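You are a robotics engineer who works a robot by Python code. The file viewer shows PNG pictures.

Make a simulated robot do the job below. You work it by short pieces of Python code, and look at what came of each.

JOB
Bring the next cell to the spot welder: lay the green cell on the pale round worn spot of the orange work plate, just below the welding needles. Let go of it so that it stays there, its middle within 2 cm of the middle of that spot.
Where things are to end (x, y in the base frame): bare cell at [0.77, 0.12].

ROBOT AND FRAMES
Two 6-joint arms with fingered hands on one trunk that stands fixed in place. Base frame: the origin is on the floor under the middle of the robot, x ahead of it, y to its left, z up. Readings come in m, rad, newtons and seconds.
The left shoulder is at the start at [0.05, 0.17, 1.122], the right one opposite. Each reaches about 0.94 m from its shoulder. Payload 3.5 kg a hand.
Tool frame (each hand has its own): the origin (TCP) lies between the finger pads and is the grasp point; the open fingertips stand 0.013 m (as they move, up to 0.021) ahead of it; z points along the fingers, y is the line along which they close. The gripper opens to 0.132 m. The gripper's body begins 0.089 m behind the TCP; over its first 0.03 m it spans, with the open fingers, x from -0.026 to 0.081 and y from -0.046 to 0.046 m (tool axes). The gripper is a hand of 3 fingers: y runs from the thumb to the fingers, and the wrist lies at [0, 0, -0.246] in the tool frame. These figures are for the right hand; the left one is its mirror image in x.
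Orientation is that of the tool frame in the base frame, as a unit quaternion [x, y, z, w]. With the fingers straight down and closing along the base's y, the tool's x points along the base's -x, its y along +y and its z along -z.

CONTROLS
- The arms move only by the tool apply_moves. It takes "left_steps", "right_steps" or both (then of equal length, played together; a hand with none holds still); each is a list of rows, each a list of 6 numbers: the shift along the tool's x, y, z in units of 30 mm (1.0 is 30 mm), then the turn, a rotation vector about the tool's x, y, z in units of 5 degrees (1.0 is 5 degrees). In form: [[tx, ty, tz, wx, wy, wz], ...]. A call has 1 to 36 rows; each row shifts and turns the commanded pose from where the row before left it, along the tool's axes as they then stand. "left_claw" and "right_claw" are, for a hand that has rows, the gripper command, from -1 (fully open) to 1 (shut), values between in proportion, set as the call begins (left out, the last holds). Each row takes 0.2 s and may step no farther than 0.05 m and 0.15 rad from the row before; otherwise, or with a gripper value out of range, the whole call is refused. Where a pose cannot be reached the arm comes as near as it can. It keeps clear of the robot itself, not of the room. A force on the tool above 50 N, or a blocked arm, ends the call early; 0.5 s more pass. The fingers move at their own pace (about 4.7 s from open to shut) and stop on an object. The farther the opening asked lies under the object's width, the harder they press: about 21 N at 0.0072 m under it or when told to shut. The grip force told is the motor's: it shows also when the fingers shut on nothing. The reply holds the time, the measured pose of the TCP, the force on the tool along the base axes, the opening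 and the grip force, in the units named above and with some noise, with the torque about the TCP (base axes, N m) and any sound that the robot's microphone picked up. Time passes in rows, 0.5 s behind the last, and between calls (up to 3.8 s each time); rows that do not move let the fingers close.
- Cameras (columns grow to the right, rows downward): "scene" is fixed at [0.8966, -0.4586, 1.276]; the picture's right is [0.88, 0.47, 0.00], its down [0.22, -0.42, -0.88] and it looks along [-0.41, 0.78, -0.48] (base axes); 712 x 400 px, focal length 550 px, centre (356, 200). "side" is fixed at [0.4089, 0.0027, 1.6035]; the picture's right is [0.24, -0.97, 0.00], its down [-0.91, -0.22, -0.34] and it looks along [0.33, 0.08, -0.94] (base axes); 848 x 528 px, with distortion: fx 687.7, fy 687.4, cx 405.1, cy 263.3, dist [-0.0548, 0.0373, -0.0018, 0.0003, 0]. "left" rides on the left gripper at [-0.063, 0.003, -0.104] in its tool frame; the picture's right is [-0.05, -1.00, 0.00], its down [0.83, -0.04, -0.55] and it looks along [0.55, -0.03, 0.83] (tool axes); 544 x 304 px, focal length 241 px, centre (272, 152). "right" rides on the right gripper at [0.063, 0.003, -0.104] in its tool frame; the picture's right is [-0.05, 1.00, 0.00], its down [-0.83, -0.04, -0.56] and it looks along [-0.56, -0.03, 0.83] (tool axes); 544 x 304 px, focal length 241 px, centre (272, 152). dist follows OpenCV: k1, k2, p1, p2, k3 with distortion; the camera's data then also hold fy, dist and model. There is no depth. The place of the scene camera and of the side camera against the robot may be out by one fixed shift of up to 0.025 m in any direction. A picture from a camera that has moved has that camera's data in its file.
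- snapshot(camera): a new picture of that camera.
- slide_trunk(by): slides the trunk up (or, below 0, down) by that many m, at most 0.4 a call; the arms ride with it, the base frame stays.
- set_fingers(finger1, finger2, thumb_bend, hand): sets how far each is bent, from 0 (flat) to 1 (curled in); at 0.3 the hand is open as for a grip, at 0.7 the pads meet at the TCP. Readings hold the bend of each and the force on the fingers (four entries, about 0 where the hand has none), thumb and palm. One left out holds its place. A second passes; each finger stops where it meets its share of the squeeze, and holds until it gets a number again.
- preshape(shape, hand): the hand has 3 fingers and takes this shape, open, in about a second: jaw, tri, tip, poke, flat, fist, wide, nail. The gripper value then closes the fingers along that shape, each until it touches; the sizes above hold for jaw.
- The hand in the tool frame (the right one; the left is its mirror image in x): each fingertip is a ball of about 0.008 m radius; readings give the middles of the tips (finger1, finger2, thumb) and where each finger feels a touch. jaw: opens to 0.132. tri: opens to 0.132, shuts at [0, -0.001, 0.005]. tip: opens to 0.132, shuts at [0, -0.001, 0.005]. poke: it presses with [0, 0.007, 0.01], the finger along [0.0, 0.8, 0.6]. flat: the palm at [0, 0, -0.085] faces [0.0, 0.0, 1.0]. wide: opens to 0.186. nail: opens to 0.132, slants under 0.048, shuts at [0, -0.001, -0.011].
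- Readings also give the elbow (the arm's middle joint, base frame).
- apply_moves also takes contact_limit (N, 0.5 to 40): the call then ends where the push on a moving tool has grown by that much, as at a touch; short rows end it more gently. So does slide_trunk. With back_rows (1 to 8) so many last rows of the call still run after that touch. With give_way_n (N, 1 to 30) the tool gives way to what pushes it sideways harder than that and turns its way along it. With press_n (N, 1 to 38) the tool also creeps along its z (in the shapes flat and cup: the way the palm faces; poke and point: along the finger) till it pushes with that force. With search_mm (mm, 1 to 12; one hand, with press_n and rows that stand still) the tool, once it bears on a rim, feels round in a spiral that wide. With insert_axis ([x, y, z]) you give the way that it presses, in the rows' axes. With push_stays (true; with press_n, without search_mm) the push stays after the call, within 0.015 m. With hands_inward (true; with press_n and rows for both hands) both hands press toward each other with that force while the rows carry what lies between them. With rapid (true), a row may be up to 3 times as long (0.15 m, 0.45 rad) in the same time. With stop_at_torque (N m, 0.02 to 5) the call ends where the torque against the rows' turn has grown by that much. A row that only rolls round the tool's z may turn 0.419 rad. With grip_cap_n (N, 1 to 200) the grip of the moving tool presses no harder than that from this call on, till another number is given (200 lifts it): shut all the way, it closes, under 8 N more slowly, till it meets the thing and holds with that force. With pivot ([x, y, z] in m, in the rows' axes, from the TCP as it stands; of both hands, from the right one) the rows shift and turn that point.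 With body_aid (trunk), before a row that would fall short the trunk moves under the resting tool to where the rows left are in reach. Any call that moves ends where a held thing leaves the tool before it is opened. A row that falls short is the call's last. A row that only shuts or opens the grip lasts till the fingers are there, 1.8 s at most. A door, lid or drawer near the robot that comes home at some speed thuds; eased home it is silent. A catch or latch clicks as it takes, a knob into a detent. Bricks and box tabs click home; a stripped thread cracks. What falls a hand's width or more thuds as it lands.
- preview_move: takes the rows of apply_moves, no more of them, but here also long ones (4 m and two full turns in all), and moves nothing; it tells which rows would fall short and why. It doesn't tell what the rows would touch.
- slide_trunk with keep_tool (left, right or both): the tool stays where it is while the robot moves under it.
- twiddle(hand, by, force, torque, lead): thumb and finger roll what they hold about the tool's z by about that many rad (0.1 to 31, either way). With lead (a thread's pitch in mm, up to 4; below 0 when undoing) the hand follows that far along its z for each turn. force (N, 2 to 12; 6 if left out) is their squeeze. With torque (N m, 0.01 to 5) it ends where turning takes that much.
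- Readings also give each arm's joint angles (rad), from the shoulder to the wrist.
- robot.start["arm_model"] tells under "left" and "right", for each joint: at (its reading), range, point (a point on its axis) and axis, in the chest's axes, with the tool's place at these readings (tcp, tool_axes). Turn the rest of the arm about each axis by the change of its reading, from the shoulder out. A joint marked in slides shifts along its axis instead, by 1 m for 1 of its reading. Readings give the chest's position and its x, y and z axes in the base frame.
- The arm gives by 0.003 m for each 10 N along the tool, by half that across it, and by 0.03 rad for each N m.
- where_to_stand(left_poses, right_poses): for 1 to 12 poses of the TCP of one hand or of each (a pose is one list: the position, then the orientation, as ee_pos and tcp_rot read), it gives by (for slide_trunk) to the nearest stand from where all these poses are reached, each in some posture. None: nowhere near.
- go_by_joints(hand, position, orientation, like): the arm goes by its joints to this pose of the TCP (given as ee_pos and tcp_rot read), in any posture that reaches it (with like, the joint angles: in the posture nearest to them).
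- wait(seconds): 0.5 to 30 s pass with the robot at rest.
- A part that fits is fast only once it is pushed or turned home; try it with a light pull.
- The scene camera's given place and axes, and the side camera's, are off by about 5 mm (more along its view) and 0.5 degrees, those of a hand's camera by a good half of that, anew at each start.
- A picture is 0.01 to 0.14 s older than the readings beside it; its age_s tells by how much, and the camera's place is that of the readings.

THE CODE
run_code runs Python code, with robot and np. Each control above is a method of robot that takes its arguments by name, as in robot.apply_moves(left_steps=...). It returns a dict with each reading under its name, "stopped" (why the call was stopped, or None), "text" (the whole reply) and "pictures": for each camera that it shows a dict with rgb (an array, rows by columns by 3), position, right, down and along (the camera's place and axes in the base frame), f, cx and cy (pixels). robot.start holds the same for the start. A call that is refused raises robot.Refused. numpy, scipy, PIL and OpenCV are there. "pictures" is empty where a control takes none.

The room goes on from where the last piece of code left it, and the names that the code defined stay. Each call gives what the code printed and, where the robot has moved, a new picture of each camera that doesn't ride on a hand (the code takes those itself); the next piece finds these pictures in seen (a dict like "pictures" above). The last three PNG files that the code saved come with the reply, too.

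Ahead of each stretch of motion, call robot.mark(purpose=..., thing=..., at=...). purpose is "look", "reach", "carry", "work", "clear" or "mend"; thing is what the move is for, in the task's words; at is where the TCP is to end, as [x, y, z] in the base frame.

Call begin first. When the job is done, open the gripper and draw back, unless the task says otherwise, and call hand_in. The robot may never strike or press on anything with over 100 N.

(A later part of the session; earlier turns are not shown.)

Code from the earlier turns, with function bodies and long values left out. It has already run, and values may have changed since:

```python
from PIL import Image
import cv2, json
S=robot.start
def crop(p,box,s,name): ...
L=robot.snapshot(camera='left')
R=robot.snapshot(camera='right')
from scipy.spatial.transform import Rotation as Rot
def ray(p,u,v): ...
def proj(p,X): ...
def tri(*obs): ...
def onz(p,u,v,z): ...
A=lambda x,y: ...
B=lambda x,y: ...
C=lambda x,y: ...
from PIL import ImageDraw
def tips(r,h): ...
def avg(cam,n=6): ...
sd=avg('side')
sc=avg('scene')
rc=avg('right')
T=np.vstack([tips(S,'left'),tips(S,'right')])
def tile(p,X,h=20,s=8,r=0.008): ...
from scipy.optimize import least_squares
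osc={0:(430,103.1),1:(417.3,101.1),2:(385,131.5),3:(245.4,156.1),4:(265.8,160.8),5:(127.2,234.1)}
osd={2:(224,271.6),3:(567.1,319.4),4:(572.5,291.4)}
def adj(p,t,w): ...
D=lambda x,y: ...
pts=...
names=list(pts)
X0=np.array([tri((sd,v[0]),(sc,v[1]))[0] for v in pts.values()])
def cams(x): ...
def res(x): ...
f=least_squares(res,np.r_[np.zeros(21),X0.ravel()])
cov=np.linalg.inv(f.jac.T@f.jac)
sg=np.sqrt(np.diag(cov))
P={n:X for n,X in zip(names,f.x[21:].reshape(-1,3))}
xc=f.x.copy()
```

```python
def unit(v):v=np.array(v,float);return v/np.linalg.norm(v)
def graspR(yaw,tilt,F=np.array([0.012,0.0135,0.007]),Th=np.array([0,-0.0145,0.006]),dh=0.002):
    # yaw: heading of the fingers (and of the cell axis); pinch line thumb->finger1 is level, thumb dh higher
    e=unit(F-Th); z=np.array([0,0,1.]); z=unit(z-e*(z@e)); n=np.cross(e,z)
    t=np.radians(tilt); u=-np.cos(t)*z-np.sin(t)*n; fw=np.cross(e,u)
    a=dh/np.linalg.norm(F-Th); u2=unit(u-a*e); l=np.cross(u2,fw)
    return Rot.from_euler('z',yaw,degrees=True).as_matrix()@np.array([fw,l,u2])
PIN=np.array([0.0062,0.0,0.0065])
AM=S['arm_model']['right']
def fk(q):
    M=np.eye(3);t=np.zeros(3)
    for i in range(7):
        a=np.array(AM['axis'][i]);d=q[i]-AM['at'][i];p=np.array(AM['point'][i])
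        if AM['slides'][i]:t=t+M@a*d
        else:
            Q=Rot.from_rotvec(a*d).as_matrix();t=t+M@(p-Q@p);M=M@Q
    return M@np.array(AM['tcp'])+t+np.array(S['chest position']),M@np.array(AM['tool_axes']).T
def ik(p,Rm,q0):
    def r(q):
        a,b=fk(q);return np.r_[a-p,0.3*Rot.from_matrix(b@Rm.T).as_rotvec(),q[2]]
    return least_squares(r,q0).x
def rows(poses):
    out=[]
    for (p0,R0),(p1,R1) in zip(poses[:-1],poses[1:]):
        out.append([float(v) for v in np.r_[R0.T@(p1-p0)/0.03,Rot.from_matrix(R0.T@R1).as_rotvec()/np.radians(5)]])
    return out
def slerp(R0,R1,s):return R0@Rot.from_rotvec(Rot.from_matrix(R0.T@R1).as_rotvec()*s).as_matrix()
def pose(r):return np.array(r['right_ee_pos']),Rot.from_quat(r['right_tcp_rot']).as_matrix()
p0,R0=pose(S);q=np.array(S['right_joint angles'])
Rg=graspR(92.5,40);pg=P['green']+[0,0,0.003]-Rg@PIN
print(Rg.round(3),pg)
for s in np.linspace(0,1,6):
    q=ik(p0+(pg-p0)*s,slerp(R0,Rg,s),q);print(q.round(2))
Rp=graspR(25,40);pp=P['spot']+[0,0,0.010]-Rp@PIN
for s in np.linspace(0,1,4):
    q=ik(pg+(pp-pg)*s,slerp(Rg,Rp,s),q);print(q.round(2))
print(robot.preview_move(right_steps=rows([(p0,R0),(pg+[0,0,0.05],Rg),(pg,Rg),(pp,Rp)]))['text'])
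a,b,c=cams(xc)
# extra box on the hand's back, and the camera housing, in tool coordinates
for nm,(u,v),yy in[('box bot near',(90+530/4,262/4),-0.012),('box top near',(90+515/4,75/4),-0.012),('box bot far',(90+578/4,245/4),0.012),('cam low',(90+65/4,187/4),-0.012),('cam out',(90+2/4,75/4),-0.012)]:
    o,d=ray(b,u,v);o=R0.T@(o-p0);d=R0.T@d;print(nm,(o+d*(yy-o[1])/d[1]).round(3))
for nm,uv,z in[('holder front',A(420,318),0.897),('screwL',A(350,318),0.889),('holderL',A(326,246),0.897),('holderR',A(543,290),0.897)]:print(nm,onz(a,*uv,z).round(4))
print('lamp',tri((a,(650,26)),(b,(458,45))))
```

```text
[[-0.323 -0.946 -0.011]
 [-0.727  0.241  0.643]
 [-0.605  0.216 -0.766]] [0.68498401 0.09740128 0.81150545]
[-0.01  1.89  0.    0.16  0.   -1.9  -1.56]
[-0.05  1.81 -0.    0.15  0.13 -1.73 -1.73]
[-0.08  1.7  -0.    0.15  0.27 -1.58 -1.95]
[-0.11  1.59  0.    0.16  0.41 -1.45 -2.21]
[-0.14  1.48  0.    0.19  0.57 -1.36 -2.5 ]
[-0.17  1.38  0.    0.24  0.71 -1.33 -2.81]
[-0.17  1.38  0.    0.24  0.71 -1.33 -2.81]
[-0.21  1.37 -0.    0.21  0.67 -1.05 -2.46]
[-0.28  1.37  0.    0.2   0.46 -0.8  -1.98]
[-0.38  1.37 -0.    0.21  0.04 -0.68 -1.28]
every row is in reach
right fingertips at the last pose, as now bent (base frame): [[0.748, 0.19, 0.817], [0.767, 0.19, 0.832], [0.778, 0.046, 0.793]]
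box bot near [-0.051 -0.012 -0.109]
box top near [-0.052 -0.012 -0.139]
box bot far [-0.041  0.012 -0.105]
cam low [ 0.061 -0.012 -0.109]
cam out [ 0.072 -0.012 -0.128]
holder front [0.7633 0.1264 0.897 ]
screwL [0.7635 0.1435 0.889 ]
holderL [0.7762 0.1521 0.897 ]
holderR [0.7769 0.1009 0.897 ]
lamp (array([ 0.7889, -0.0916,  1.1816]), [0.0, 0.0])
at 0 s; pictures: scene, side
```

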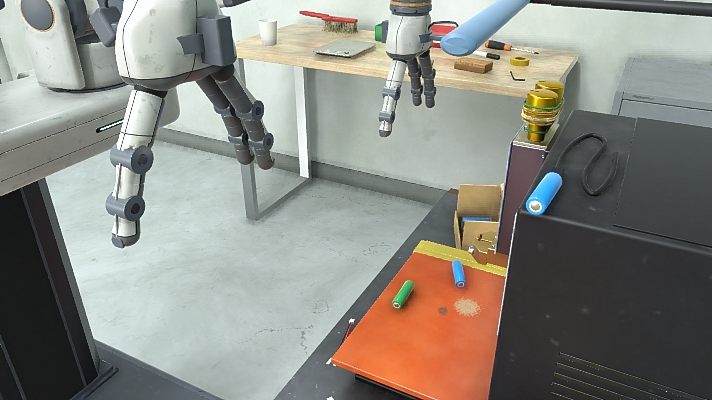

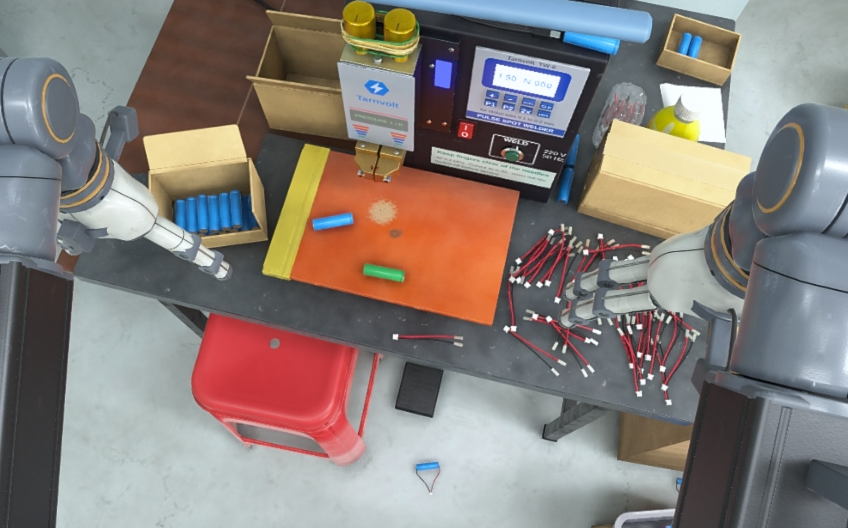

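```python
def boxpts(lo,hi,n=7):return np.array(np.meshgrid(*[np.linspace(a,b,n) for a,b in zip(lo,hi)])).reshape(3,-1).T
def chain(ps,n=8):return np.vstack([np.linspace(a,b,n) for a,b in zip(ps[:-1],ps[1:])])
def handpts(o=0.004):
    H=[(boxpts([-.028,-.046,-.17],[.028,.046,-.085]),0),(boxpts([-.052,-.015,-.14],[-.028,.015,-.105]),0),(boxpts([.028,-.02,-.135],[.081,.02,-.095]),0)]
    for x in(.012,-.012):H.append((chain([[x,.03,-.085],[x,.036,-.04],[x,.026+o,-.013],[x,.0135+o,.007]]),.009))
    H.append((chain([[0,-.03,-.085],[0,-.036,-.04],[0,-.027-o,-.013],[0,-.0145-o,.006]]),.01))
    H.append((chain([[0,0,-.2],[0,0,-.246]]),.06))
    return H
def dbox(X,lo,hi):return np.linalg.norm(np.maximum(0,np.maximum(np.array(lo)-X,X-np.array(hi))),axis=1).min()
bl=np.linspace(P['blue+'],2*P['blue']-P['blue+'],20)
def clear(p,Rm,o=0.004):
    out=dict(holder=9,head=9,blue=9)
    for i,(X,r) in enumerate(handpts(o)):
        W=p+X@Rm.T
        out['holder']=min(out['holder'],dbox(W,[.759,.104,.865],[.83,.149,.903])-r)
        out['head']=min(out['head'],dbox(W,[.795,.088,.905],[.85,.165,1.1])-r)
        out['blue']=min(out['blue'],np.linalg.norm(W[:,None]-bl[None],axis=2).min()-r-.007)
        if i==2:out['cam']=W[:,2].min()-.793
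    return {k:round(float(v),3) for k,v in out.items()}
for tilt in(35,40,45):
    for yaw in(0,20,30,40,50,60):
        Rm=graspR(yaw,tilt);print(tilt,yaw,clear(P['spot']+[0,0,.01]-Rm@PIN,Rm))
```

```text
35 0 {'holder': -0.006, 'head': 0.042, 'blue': 0.007, 'cam': 0.048}
35 20 {'holder': -0.0, 'head': 0.042, 'blue': 0.003, 'cam': 0.048}
35 30 {'holder': 0.003, 'head': 0.035, 'blue': 0.003, 'cam': 0.048}
35 40 {'holder': 0.006, 'head': 0.029, 'blue': 0.004, 'cam': 0.048}
35 50 {'holder': 0.009, 'head': 0.022, 'blue': 0.006, 'cam': 0.048}
35 60 {'holder': 0.008, 'head': 0.015, 'blue': 0.008, 'cam': 0.048}
40 0 {'holder': -0.003, 'head': 0.05, 'blue': 0.006, 'cam': 0.038}
40 20 {'holder': 0.004, 'head': 0.051, 'blue': 0.002, 'cam': 0.038}
40 30 {'holder': 0.007, 'head': 0.045, 'blue': 0.003, 'cam': 0.038}
40 40 {'holder': 0.009, 'head': 0.038, 'blue': 0.004, 'cam': 0.038}
40 50 {'holder': 0.012, 'head': 0.031, 'blue': 0.006, 'cam': 0.038}
40 60 {'holder': 0.014, 'head': 0.023, 'blue': 0.008, 'cam': 0.038}
45 0 {'holder': 0.001, 'head': 0.055, 'blue': 0.005, 'cam': 0.027}
45 20 {'holder': 0.008, 'head': 0.061, 'blue': 0.002, 'cam': 0.027}
45 30 {'holder': 0.01, 'head': 0.055, 'blue': 0.003, 'cam': 0.027}
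45 40 {'holder': 0.013, 'head': 0.048, 'blue': 0.004, 'cam': 0.027}
45 50 {'holder': 0.014, 'head': 0.04, 'blue': 0.006, 'cam': 0.027}
45 60 {'holder': 0.016, 'head': 0.033, 'blue': 0.008, 'cam': 0.027}
at 0 s; pictures: none, as the robot has not moved
```

```python
TILT=43
Rg=graspR(92.5,TILT);pg=P['green']+[0,0,0.003]-Rg@PIN
ease=lambda s:s*s*(3-2*s)
def line(p0,R0,p1,R1,n):return [(p0+(p1-p0)*ease(s),slerp(R0,R1,ease(s))) for s in np.linspace(0,1,n+1)]
pre=pg+[0,-0.012,0.03]
st=rows(line(p0,R0,pre,Rg,21))
print(np.abs(st).max(0));pv=robot.preview_move(right_steps=st)['text'];print(pv)
def show(r):
    print({k:v for k,v in r.items() if k.startswith('right') or k in('stopped','clock','chest position')});print('tips',tips(r,'right').round(4))
if pv.startswith('every row'):
    robot.mark(purpose='reach',thing='green cell',at=[float(v) for v in pg])
    r=robot.apply_moves(right_steps=st,right_claw=0.66);show(r)
    h1=avg('right');s1=avg('scene');d1=avg('side');r1=r
    crop(h1,(0,0,544,304),2,'a.png');crop(s1,(340,220,500,360),6,'b.png');crop(d1,(320,190,480,330),6,'c.png')
```

```text
[0.29983663 0.39175898 0.7255033  0.53659529 0.37039656 0.97246918]
every row is in reach
right fingertips at the last pose, as now bent (base frame): [[0.61, 0.095, 0.848], [0.618, 0.112, 0.863], [0.755, 0.07, 0.822]]
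{'stopped': None, 'clock': 5.3, 'right_ee_pos': [0.6844, 0.0836, 0.8417], 'right_tcp_rot': [-0.545, 0.755, 0.301, 0.207], 'right_wrist_force': [0.0, -0.2, -0.8], 'right_moment': [-0.01, -0.01, 0.02], 'right_finger_gap': 0.0229, 'right_finger_force': 0.2, 'right_shape': 'jaw', 'right_bend': [0.63, 0.63, 0.63], 'right_finger forces': [0.0, 0.0, 0.0, 0.0, 0.1, 0.1], 'right_fingertips': [[0.0117, 0.0191, 0.005], [-0.0115, 0.0186, 0.0053], [-0.0009, -0.0212, 0.0039]], 'right_joint angles': [-0.134, 1.421, 0.0, 0.23, 0.756, -1.386, -2.82], 'right_elbow': [0.5888, -0.0973, 1.0387], "right joints allow a turn about the tool's z of": [5.76, -0.175], 'chest position': [0.001, 0.0009, 1.1217]}
tips [[0.6625 0.0831 0.8349]
 [0.6704 0.0994 0.8494]
 [0.7047 0.0821 0.8346]]
at 5 s; pictures: scene, side, a.png, b.png, c.png
```

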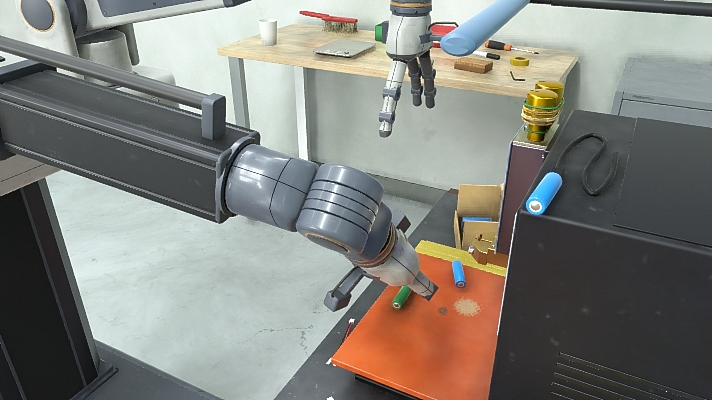

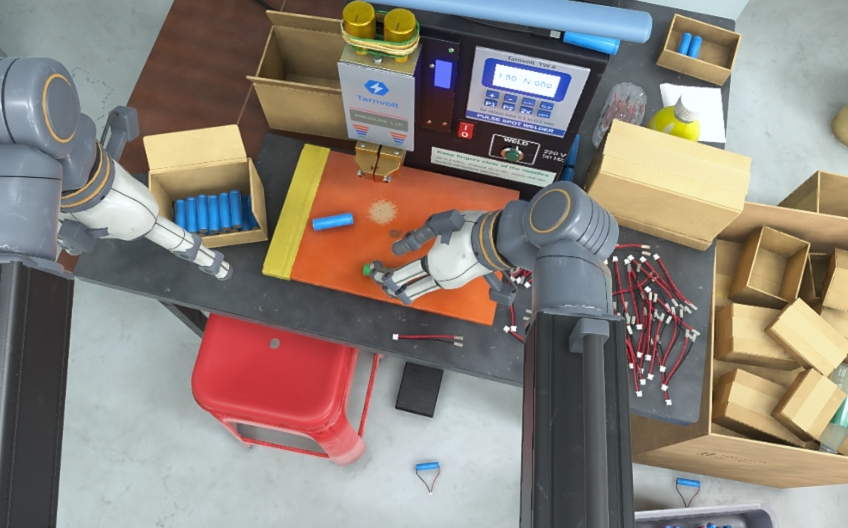

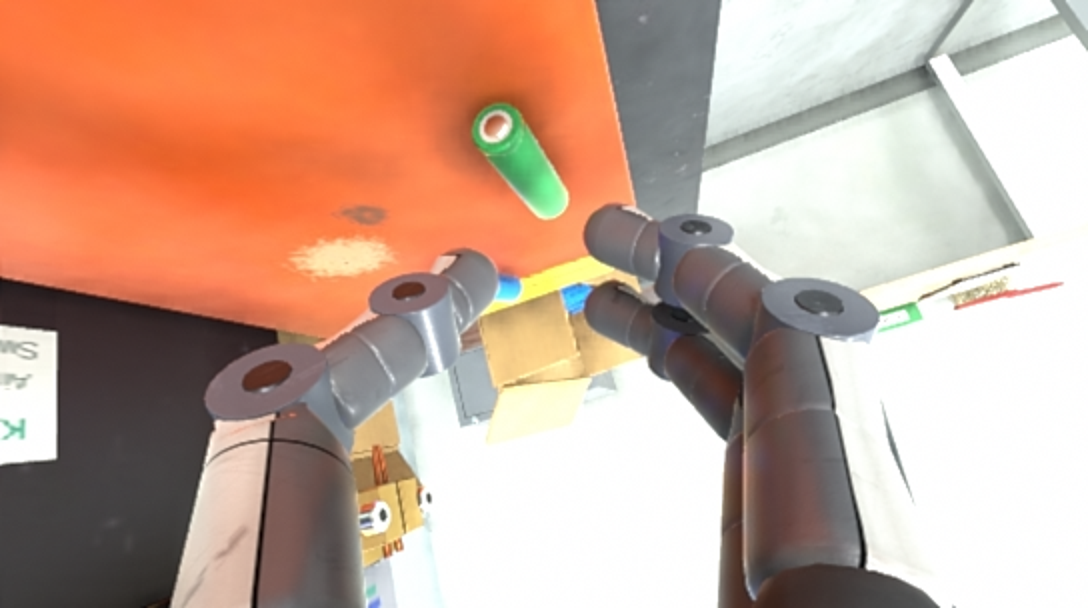

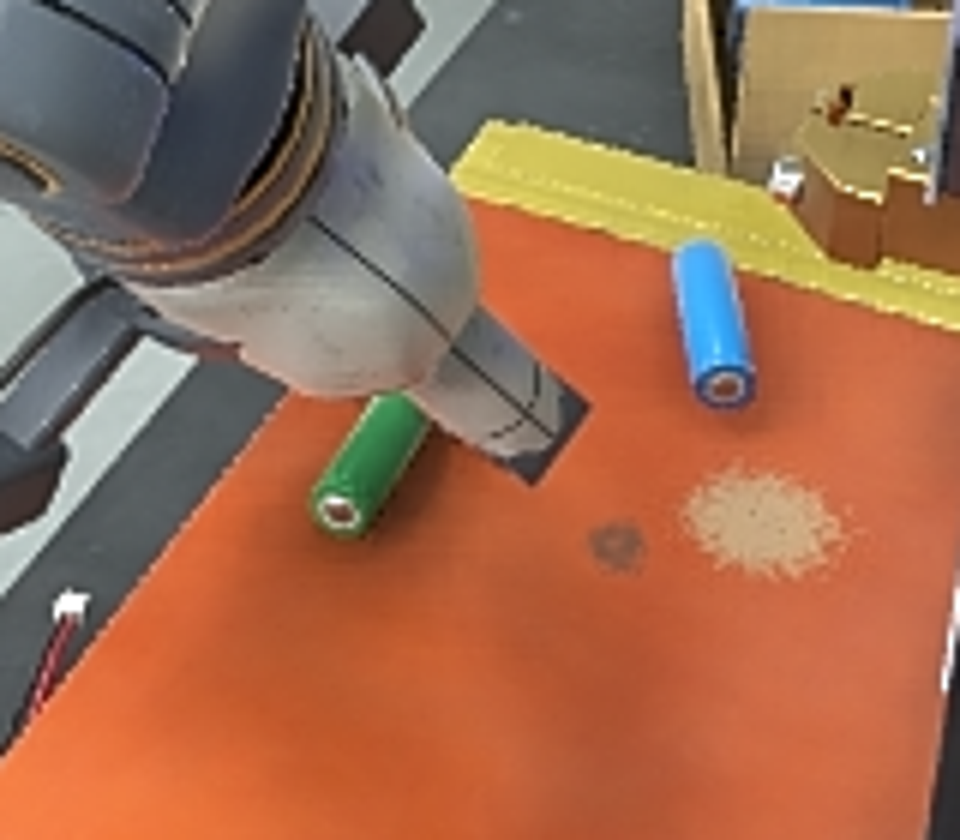

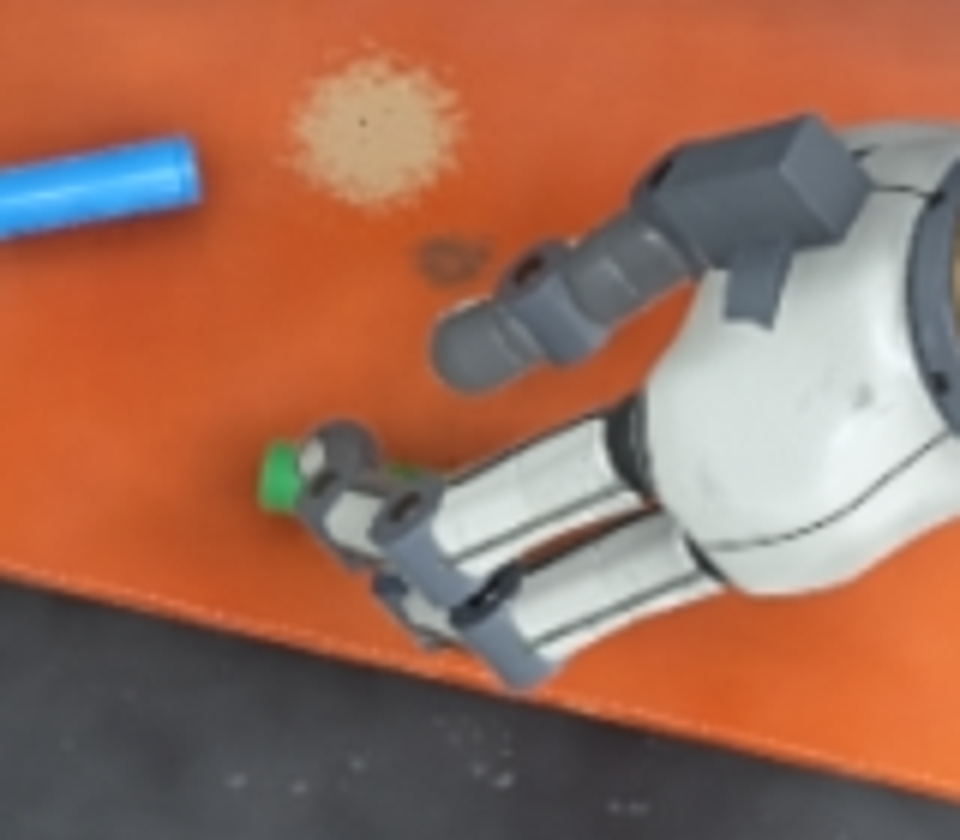

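```python
p1,R1=pose(r1);T1=tips(r1,'right')
def hand(p,Rm,x):
    M=Rm@R0.T;return adj(p,M@x[15:18],M@x[18:21])
def cyl(c,yaw,L=0.05,rad=0.007,pitch=0):
    ax=np.array([np.cos(yaw)*np.cos(pitch),np.sin(yaw)*np.cos(pitch),np.sin(pitch)]);s=np.array([-np.sin(yaw),np.cos(yaw),0]);u=np.cross(ax,s)
    t=np.linspace(0,2*np.pi,40);ring=rad*(np.outer(np.cos(t),s)+np.outer(np.sin(t),u))
    return np.vstack([c+ax*L/2+ring,c-ax*L/2+ring])
def overlay(p,box,s,name,balls=(),cyls=(),dots=()):
    im=Image.fromarray(p['rgb']).crop(box);im=im.resize((im.width*s,im.height*s),Image.BICUBIC);d=ImageDraw.Draw(im)
    F=lambda X:(proj(p,X)-box[:2])*s
    for X,rad in balls:
        x,y=F(X);rr=rad*p['f']/((X-p['position'])@p['along'])*s;d.ellipse((x-rr,y-rr,x+rr,y+rr),outline='cyan')
    for W in cyls:
        h=cv2.convexHull(np.array([F(X) for X in W],np.float32))[:,0];d.polygon([tuple(v) for v in h],outline='blue')
    for X in dots:
        x,y=F(X);d.line((x-6,y,x+6,y),fill='blue');d.line((x,y-6,x,y+6),fill='blue')
    im.save(name)
oh={'spot':(171,128.5),'dark':(182,107.5),'green+':(248,63)}
def res2(x):
    a,b,c=cams(x);h=hand(h1,R1,x);X=x[21:].reshape(-1,3);r=[res(x)]
    for n,o in oh.items():r.append((proj(h,X[names.index(n)])-o)/1.2)
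    r.append((proj(a,T1[2])-(320+476/6,190+347/6))/1.0);r.append((proj(a,T1[1])-(320+340/6,190+460/6))/1.0)
    for i,o in enumerate([(307,117),(305.5,153.5),(234,139.5)]):r.append((proj(h,T1[i])-o)/2)
    return np.concatenate(r)
f=least_squares(res2,xc);print(f.cost,f.x[:21].round(4),f.fun[-16:].round(1));x2=f.x
P={n:X for n,X in zip(names,x2[21:].reshape(-1,3))}
for n in names:print(n,P[n].round(4))
overlay(hand(h1,R1,x2),(130,30,370,200),5,'a.png',balls=zip(T1,(.008,.008,.009)),cyls=[cyl(P['green'],np.radians(92.5))],dots=[P['spot'],P['dark'],P['green+']])
h=hand(h1,R1,x2)
for nm,uv,xx in[('f dist',(696,227),.023),('f mid',(819,303),.024),('t dist',(408,290),.012),('t mid',(267,376),.013)]:
    o,d=ray(h,uv[0]/2,uv[1]/2);o=R1.T@(o-p1);d=R1.T@d;print(nm,(o+d*(xx-o[0])/d[0]).round(3))
```

```text
14.082358203522226 [ 0.006   0.0025 -0.0096 -0.0011 -0.0005  0.0007  0.0002 -0.003  -0.0027
  0.0013  0.0006 -0.0011 -0.0014  0.0035 -0.0017 -0.0036  0.0003  0.0015
  0.004   0.0017  0.0031] [ 0.1  0.1 -0.1 -0.2 -0.5 -0.3 -0.   0.4  0.9  0.4  0.5 -0.7  0.  -0.2
 -0.8  0.9]
spot [0.7643 0.1192 0.7931]
dark [0.7385 0.0961 0.7943]
green [0.6821 0.0962 0.8006]
green+ [0.6828 0.0709 0.8011]
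blue [0.7332 0.1758 0.8006]
blue+ [0.7438 0.1525 0.8009]
screwR [0.7626 0.1107 0.8891]
needletop [0.7678 0.1256 0.9013]
headBR [0.7963 0.0883 0.9065]
plateYel [0.6515 0.2068 0.7929]
corner [ 0.6528 -0.0468  0.7907]
gold1 [0.8177 0.1073 1.0945]
f dist [ 0.023  0.032 -0.019]
f mid [ 0.024  0.041 -0.049]
t dist [ 0.012 -0.028 -0.02 ]
t mid [ 0.013 -0.045 -0.047]
at 5 s; pictures: a.png
```

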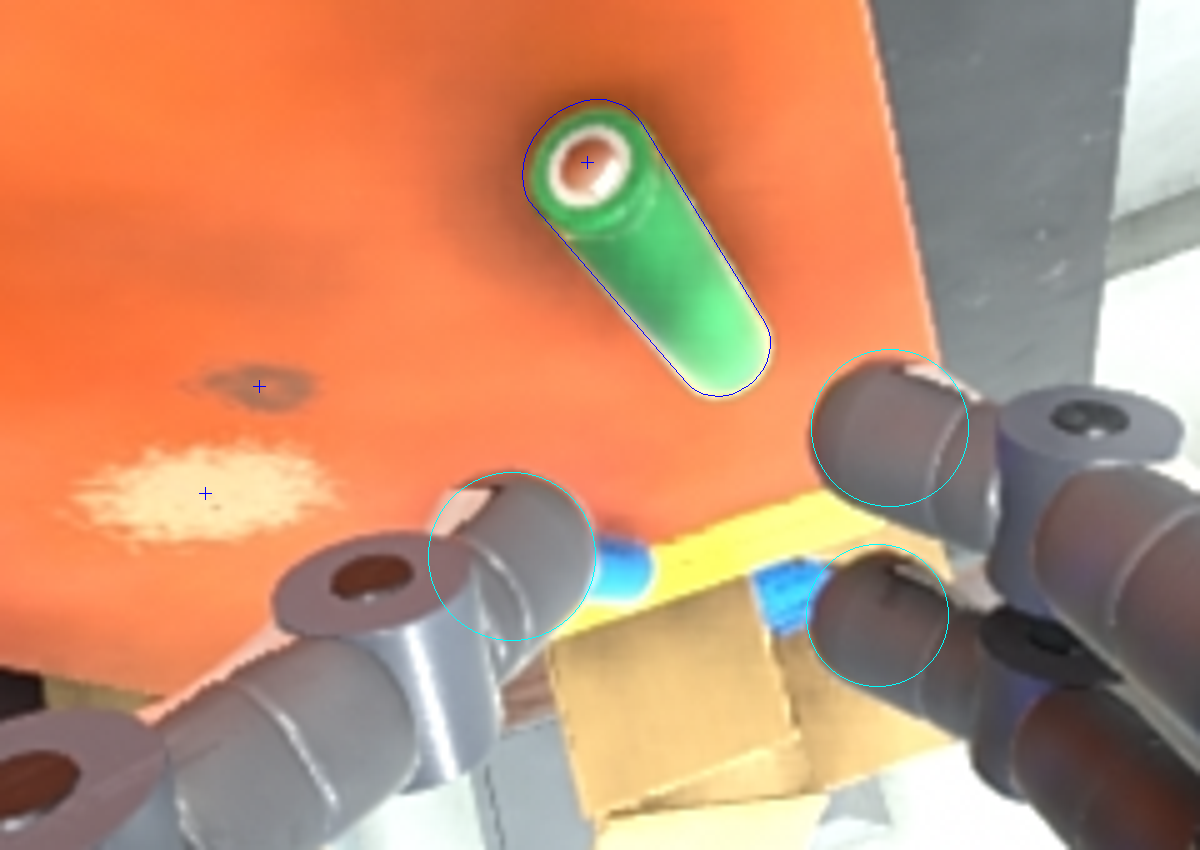

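```python
PIN=np.array([0.0062,0.0,0.0045])
cell0=np.array([0.682,0.0965,0.8007])
pg=cell0+[0,0,0.0025]-Rg@PIN
print(pg,pg-p1)
st=rows([(p1,R1),(p1+(pg-p1)*[.5,.4,.25],slerp(R1,Rg,.5)),(p1+(pg-p1)*[1,.75,.5],Rg),(p1+(pg-p1)*[1,.95,.75],Rg),(p1+(pg-p1)*[1,1,.92],Rg),(pg,Rg)])
robot.mark(purpose='reach',thing='green cell',at=[float(v) for v in pg])
r=robot.apply_moves(right_steps=st,contact_limit=3);show(r);r2=r
h2=avg('right');p2,R2=pose(r)
overlay(hand(h2,R2,x2),(130,30,370,200),5,'a.png',balls=zip(tips(r,'right'),(.008,.008,.009)),cyls=[cyl(cell0,np.radians(92.5))],dots=[P['spot'],P['dark']])
crop(avg('side'),(320,190,480,330),6,'c.png')
```

```text
[0.68406466 0.09774632 0.81047144] [-0.00033534  0.01414632 -0.03122856]
{'stopped': "stopped in row 5 (right hand): the force on the tool changed by as much as was asked; the commanded pose now lies on the row's line, as far along as the tool got", 'clock': 7.6, 'right_ee_pos': [0.6846, 0.0971, 0.8141], 'right_tcp_rot': [-0.545, 0.755, 0.301, 0.207], 'right_wrist_force': [-0.4, -0.6, 0.6], 'right_moment': [0.02, -0.03, -0.02], 'right_finger_gap': 0.0229, 'right_finger_force': 0.1, 'right_shape': 'jaw', 'right_bend': [0.63, 0.63, 0.63], 'right_finger forces': [0.1, 0.0, 0.0, 0.0, 0.0, 0.1], 'right_fingertips': [[0.0117, 0.0191, 0.005], [-0.0115, 0.0186, 0.0053], [-0.0009, -0.0212, 0.0039]], 'right_joint angles': [-0.157, 1.379, 0.0, 0.237, 0.763, -1.339, -2.834], 'right_elbow': [0.5893, -0.0823, 1.0153], "right joints allow a turn about the tool's z of": [5.76, -0.175], 'chest position': [0.001, 0.001, 1.1217]}
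tips [[0.6627 0.0966 0.8073]
 [0.6706 0.1129 0.8218]
 [0.7049 0.0956 0.807 ]]
at 8 s; pictures: scene, side, a.png, c.png
```

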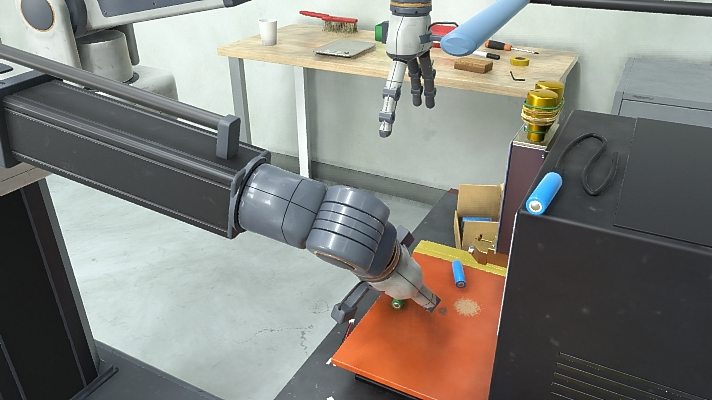

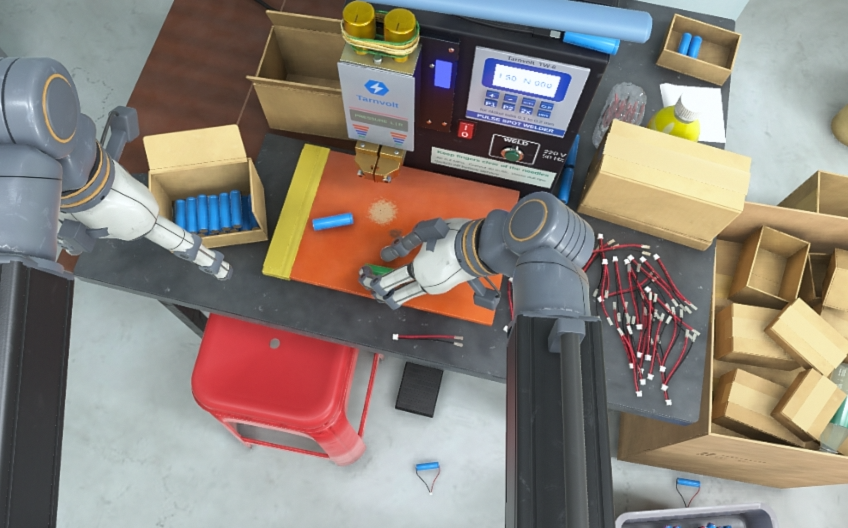

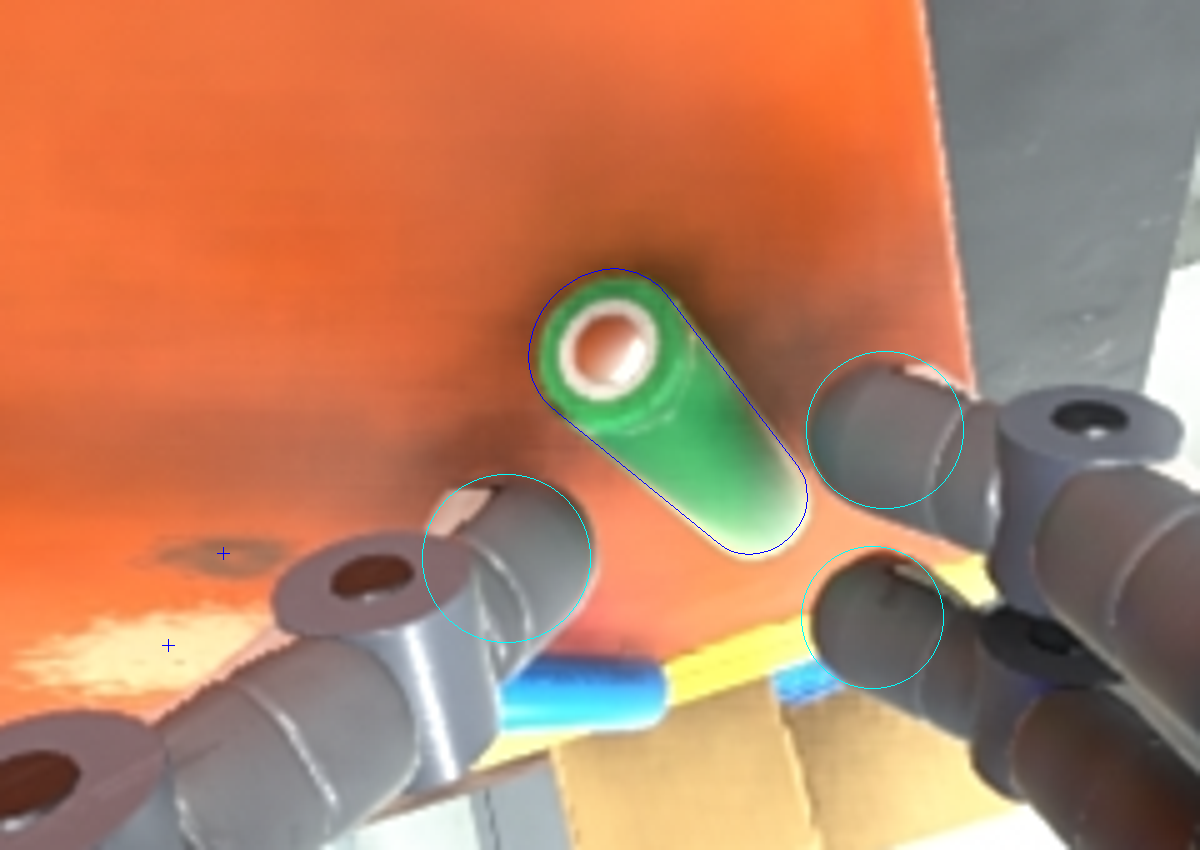

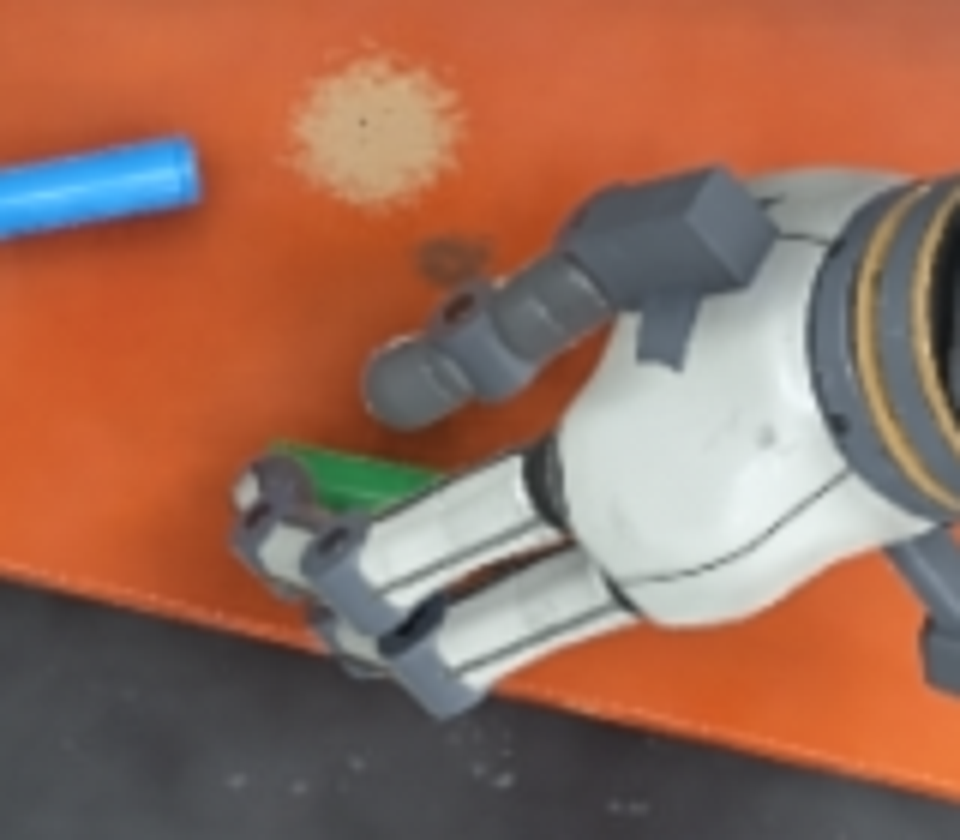

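```python
s2=avg('scene');d2=avg('side')
crop(s2,(315,260,455,360),7,'a.png');crop(d2,(440,250,540,340),9,'b.png');crop(h2,(0,0,544,304),2,'c.png')
print(r2['text']);print(h2['position'])
a,b,c=cams(x2)
print(tri((a,(487,299)),(b,(341,313))))
print(proj(a,h2['position']),proj(b,h2['position']))
```

```text
clock: 7.6
left_ee_pos: [0.5883, 0.3019, 0.9765]
left_tcp_rot: [0.0, 1.0, 0.0, -0.001]
left_wrist_force: [-0.3, 0.4, 1.6]
left_moment: [0.03, 0.0, -0.04]
left_finger_gap: 0.1319
left_finger_force: 0.0
left_shape: jaw
left_bend: [0.3, 0.3, 0.3]
left_finger forces: [0.0, 0.0, 0.1, 0.0, 0.1, 0.1]
left_fingertips: [[-0.012, 0.074, 0.0056], [0.012, 0.0743, 0.0048], [0.0003, -0.0748, 0.004]]
left_joint angles: [0.241, 1.754, 0.0, 0.143, 0.0, -1.754, 1.33]
left_elbow: [0.4929, 0.2775, 1.2069]
right_ee_pos: [0.6846, 0.0971, 0.8141]
right_tcp_rot: [-0.545, 0.755, 0.301, 0.207]
right_wrist_force: [-0.4, -0.6, 0.6]
right_moment: [0.02, -0.03, -0.02]
right_finger_gap: 0.0229
right_finger_force: 0.1
right_shape: jaw
right_bend: [0.63, 0.63, 0.63]
right_finger forces: [0.1, 0.0, 0.0, 0.0, 0.0, 0.1]
right_fingertips: [[0.0117, 0.0191, 0.005], [-0.0115, 0.0186, 0.0053], [-0.0009, -0.0212, 0.0039]]
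right_joint angles: [-0.157, 1.379, 0.0, 0.237, 0.763, -1.339, -2.834]
right_elbow: [0.5893, -0.0823, 1.0153]
right joints allow a turn about the tool's z of: [5.76, -0.175]
trunk travel left (down, up): [-0.607, 0.103]
chest position: [0.001, 0.001, 1.1217]
chest axes: [[1.0, 0.0, -0.0011], [0.0, 1.0, -0.0003], [0.0011, 0.0003, 1.0]]
stopped in row 5 (right hand): the force on the tool changed by as much as was asked; the commanded pose now lies on the row's line, as far along as the tool got
[ 0.6639 -0.0169  0.8531]
(array([ 0.6595, -0.0314,  0.855 ]), [0.0012, 0.0012])
[475.52609389 293.96642335] [351.43836774 307.83423631]
at 8 s; pictures: a.png, b.png, c.png
```

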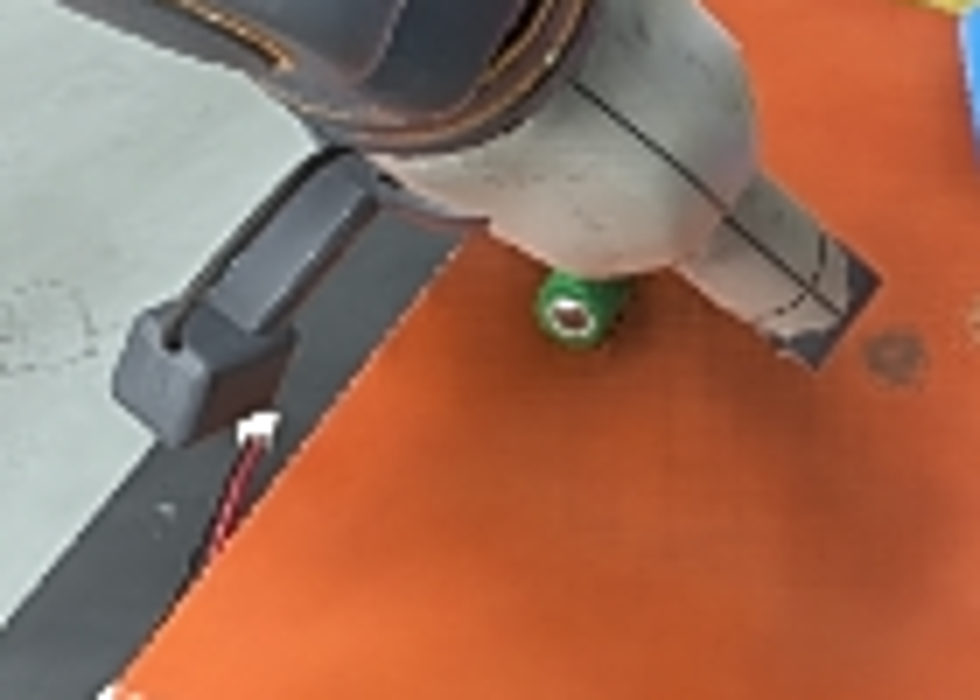

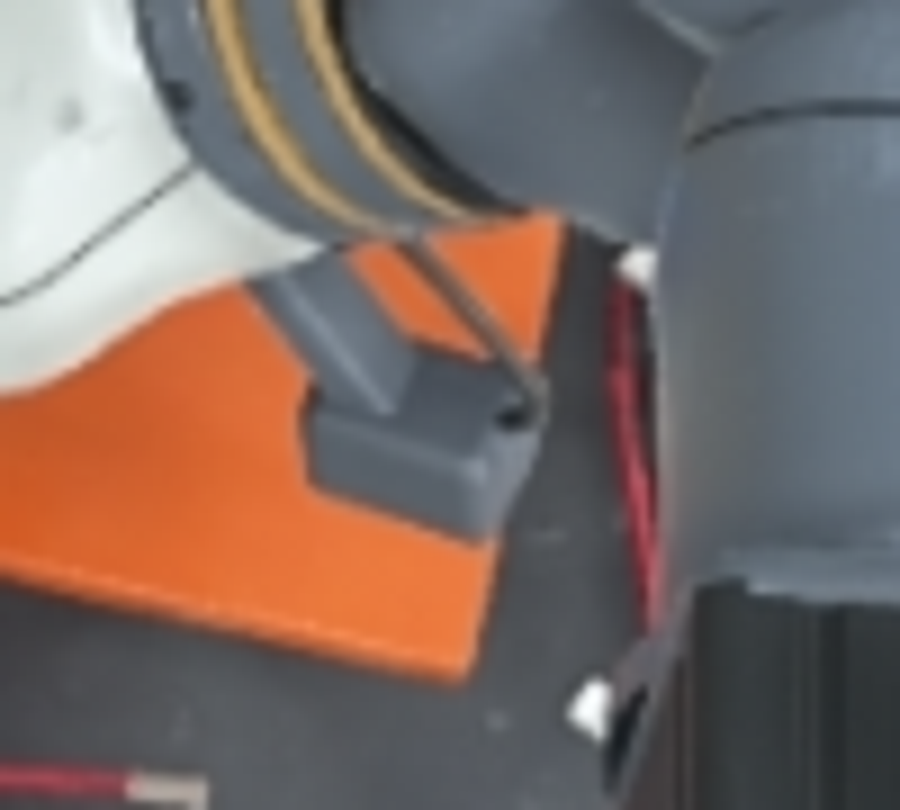

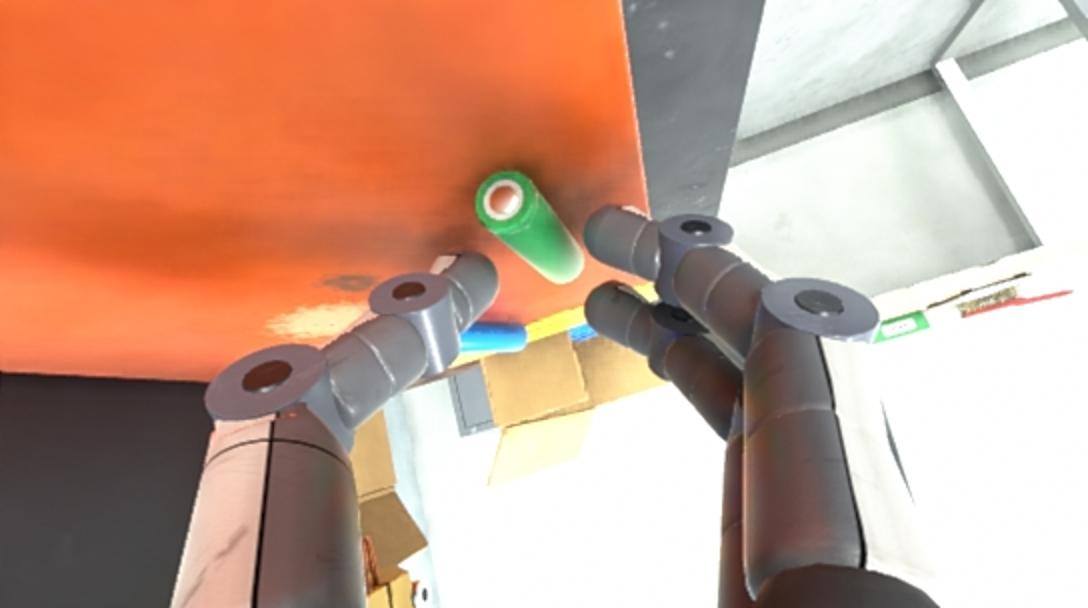

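```python
pg2=pg+[-0.0005,0,0]
st=rows([(p2,R2),((p2+pg2)/2,R2),(pg2,R2)])
r=robot.apply_moves(right_steps=st,contact_limit=6);show(r);r3=r
h3=avg('right');p3,R3=pose(r)
overlay(hand(h3,R3,x2),(130,30,370,200),5,'a.png',balls=zip(tips(r,'right'),(.008,.008,.009)),cyls=[cyl(cell0,np.radians(92.5))],dots=[P['spot'],P['dark']])
```

```text
{'stopped': "stopped in row 2 (right hand): the force on the tool changed by as much as was asked; the commanded pose now lies on the row's line, as far along as the tool got", 'clock': 8.8, 'right_ee_pos': [0.6842, 0.097, 0.8137], 'right_tcp_rot': [-0.546, 0.754, 0.3, 0.208], 'right_wrist_force': [0.5, 0.1, 2.4], 'right_moment': [-0.04, -0.02, 0.03], 'right_finger_gap': 0.023, 'right_finger_force': 0.0, 'right_shape': 'jaw', 'right_bend': [0.63, 0.63, 0.63], 'right_finger forces': [0.1, 0.0, 0.1, 0.1, 2.2, 0.0], 'right_fingertips': [[0.0117, 0.0191, 0.005], [-0.0115, 0.0186, 0.0053], [0.0003, -0.0194, 0.0036]], 'right_touch': [None, None, [0.0048, -0.022, 0.0138]], 'right_joint angles': [-0.157, 1.377, 0.0, 0.236, 0.766, -1.333, -2.84], 'right_elbow': [0.5882, -0.0844, 1.0169], "right joints allow a turn about the tool's z of": [5.76, -0.175], 'chest position': [0.0009, 0.001, 1.1217]}
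tips [[0.6623 0.0965 0.8068]
 [0.6701 0.1128 0.8214]
 [0.7025 0.0949 0.8065]]
at 9 s; pictures: scene, side, a.png
```

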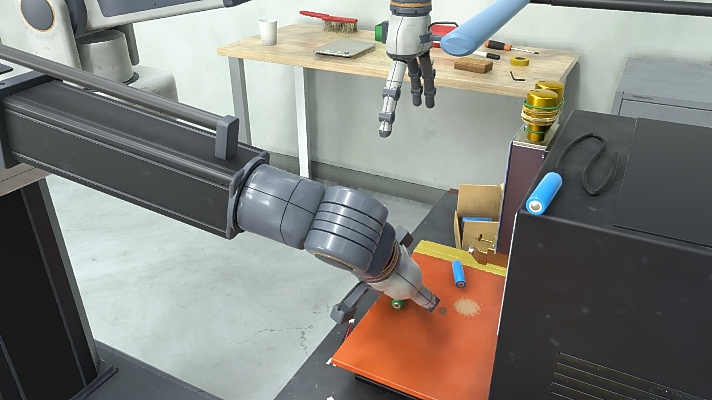

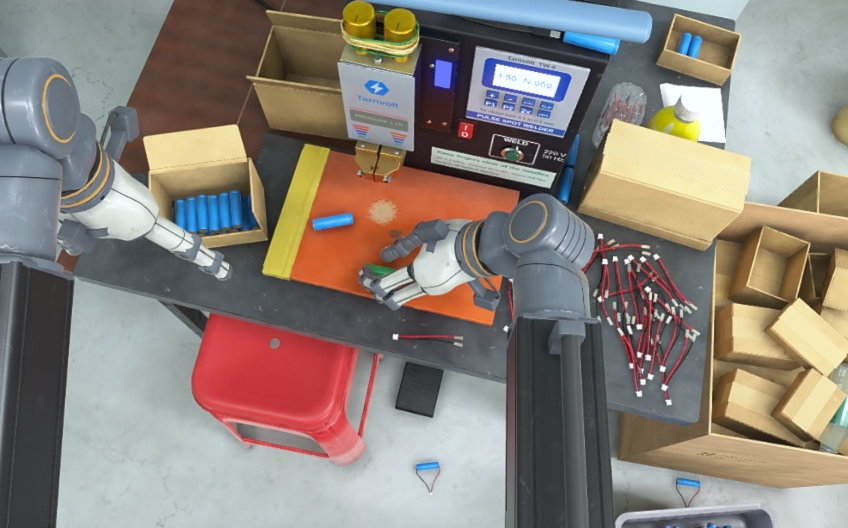

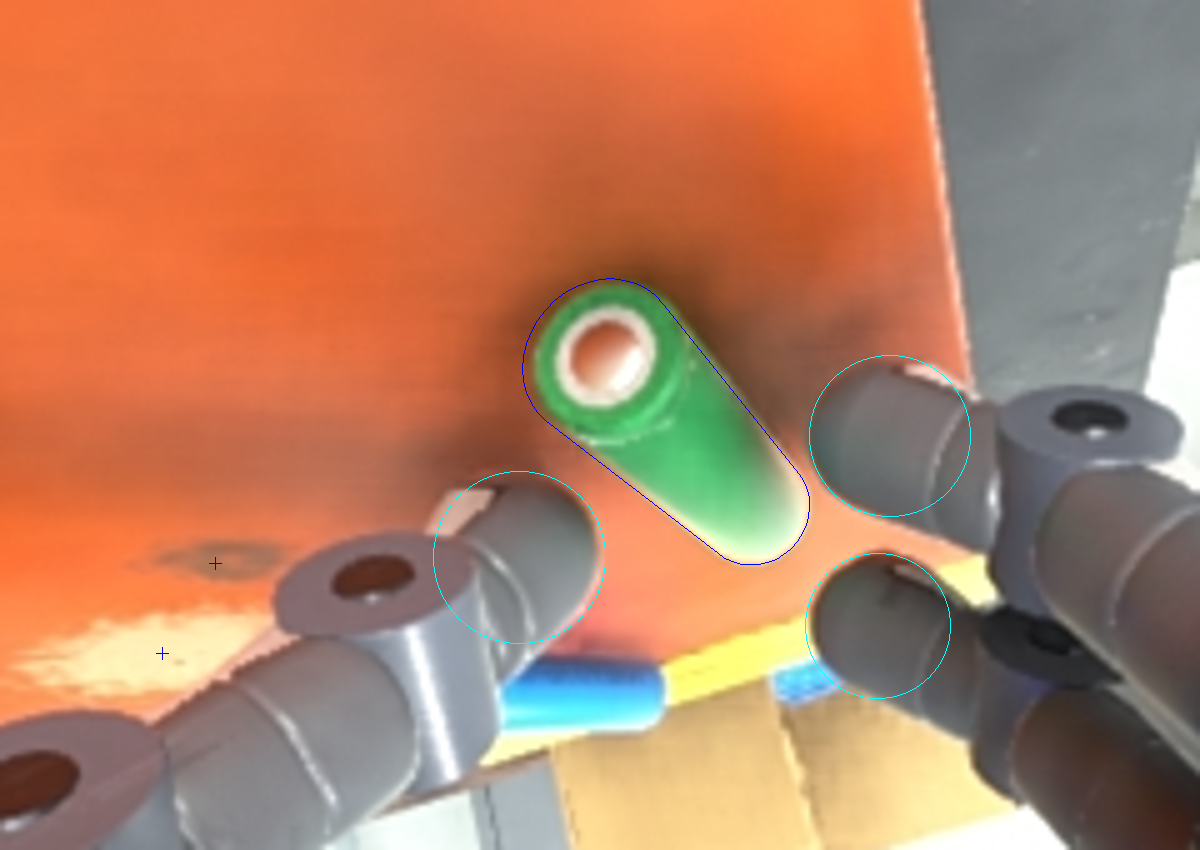

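```python
r=robot.apply_moves(right_steps=[[0]*6]*3,right_claw=0.95,grip_cap_n=8);show(r);r4=r
h4=avg('right');p4,R4=pose(r)
overlay(hand(h4,R4,x2),(130,30,370,200),5,'a.png',balls=zip(tips(r,'right'),(.008,.008,.009)),cyls=[cyl(cell0,np.radians(92.5))],dots=[P['spot'],P['dark']])
crop(avg('side'),(320,190,480,330),6,'c.png')
print([None if t is None else (p4+R4@t).round(4) for t in r.get('right_touch',[])])
```

```text
{'stopped': None, 'clock': 10.6, 'right_ee_pos': [0.684, 0.0981, 0.8124], 'right_tcp_rot': [-0.545, 0.754, 0.3, 0.209], 'right_wrist_force': [0.5, 0.5, 1.1], 'right_mean force': [0.16, -0.02, 0.65], 'right_moment': [0.0, 0.01, 0.03], 'right_finger_gap': 0.0073, 'right_finger_force': 8.2, 'right_shape': 'jaw', 'right_bend': [0.67, 0.71, 0.68], 'right_finger forces': [4.6, 0.0, 0.0, 0.1, 4.3, 0.0], 'right_fingertips': [[0.0123, 0.0125, 0.0054], [-0.0118, 0.0069, 0.0023], [0.0002, -0.0107, 0.0036]], 'right_touch': [[0.0108, 0.0071, 0.0071], None, [0.0053, -0.0052, 0.0055]], 'right_joint angles': [-0.157, 1.375, 0.0, 0.236, 0.764, -1.335, -2.838], 'right_elbow': [0.5882, -0.0844, 1.0169], "right joints allow a turn about the tool's z of": [5.76, -0.175], 'chest position': [0.001, 0.001, 1.1217]}
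tips [[0.6682 0.096  0.8033]
 [0.6812 0.1094 0.8198]
 [0.694  0.098  0.8072]]
[array([0.6738, 0.097 , 0.8019]), None, array([0.6872, 0.097 , 0.8038])]
at 11 s; pictures: scene, side, a.png, c.png
```

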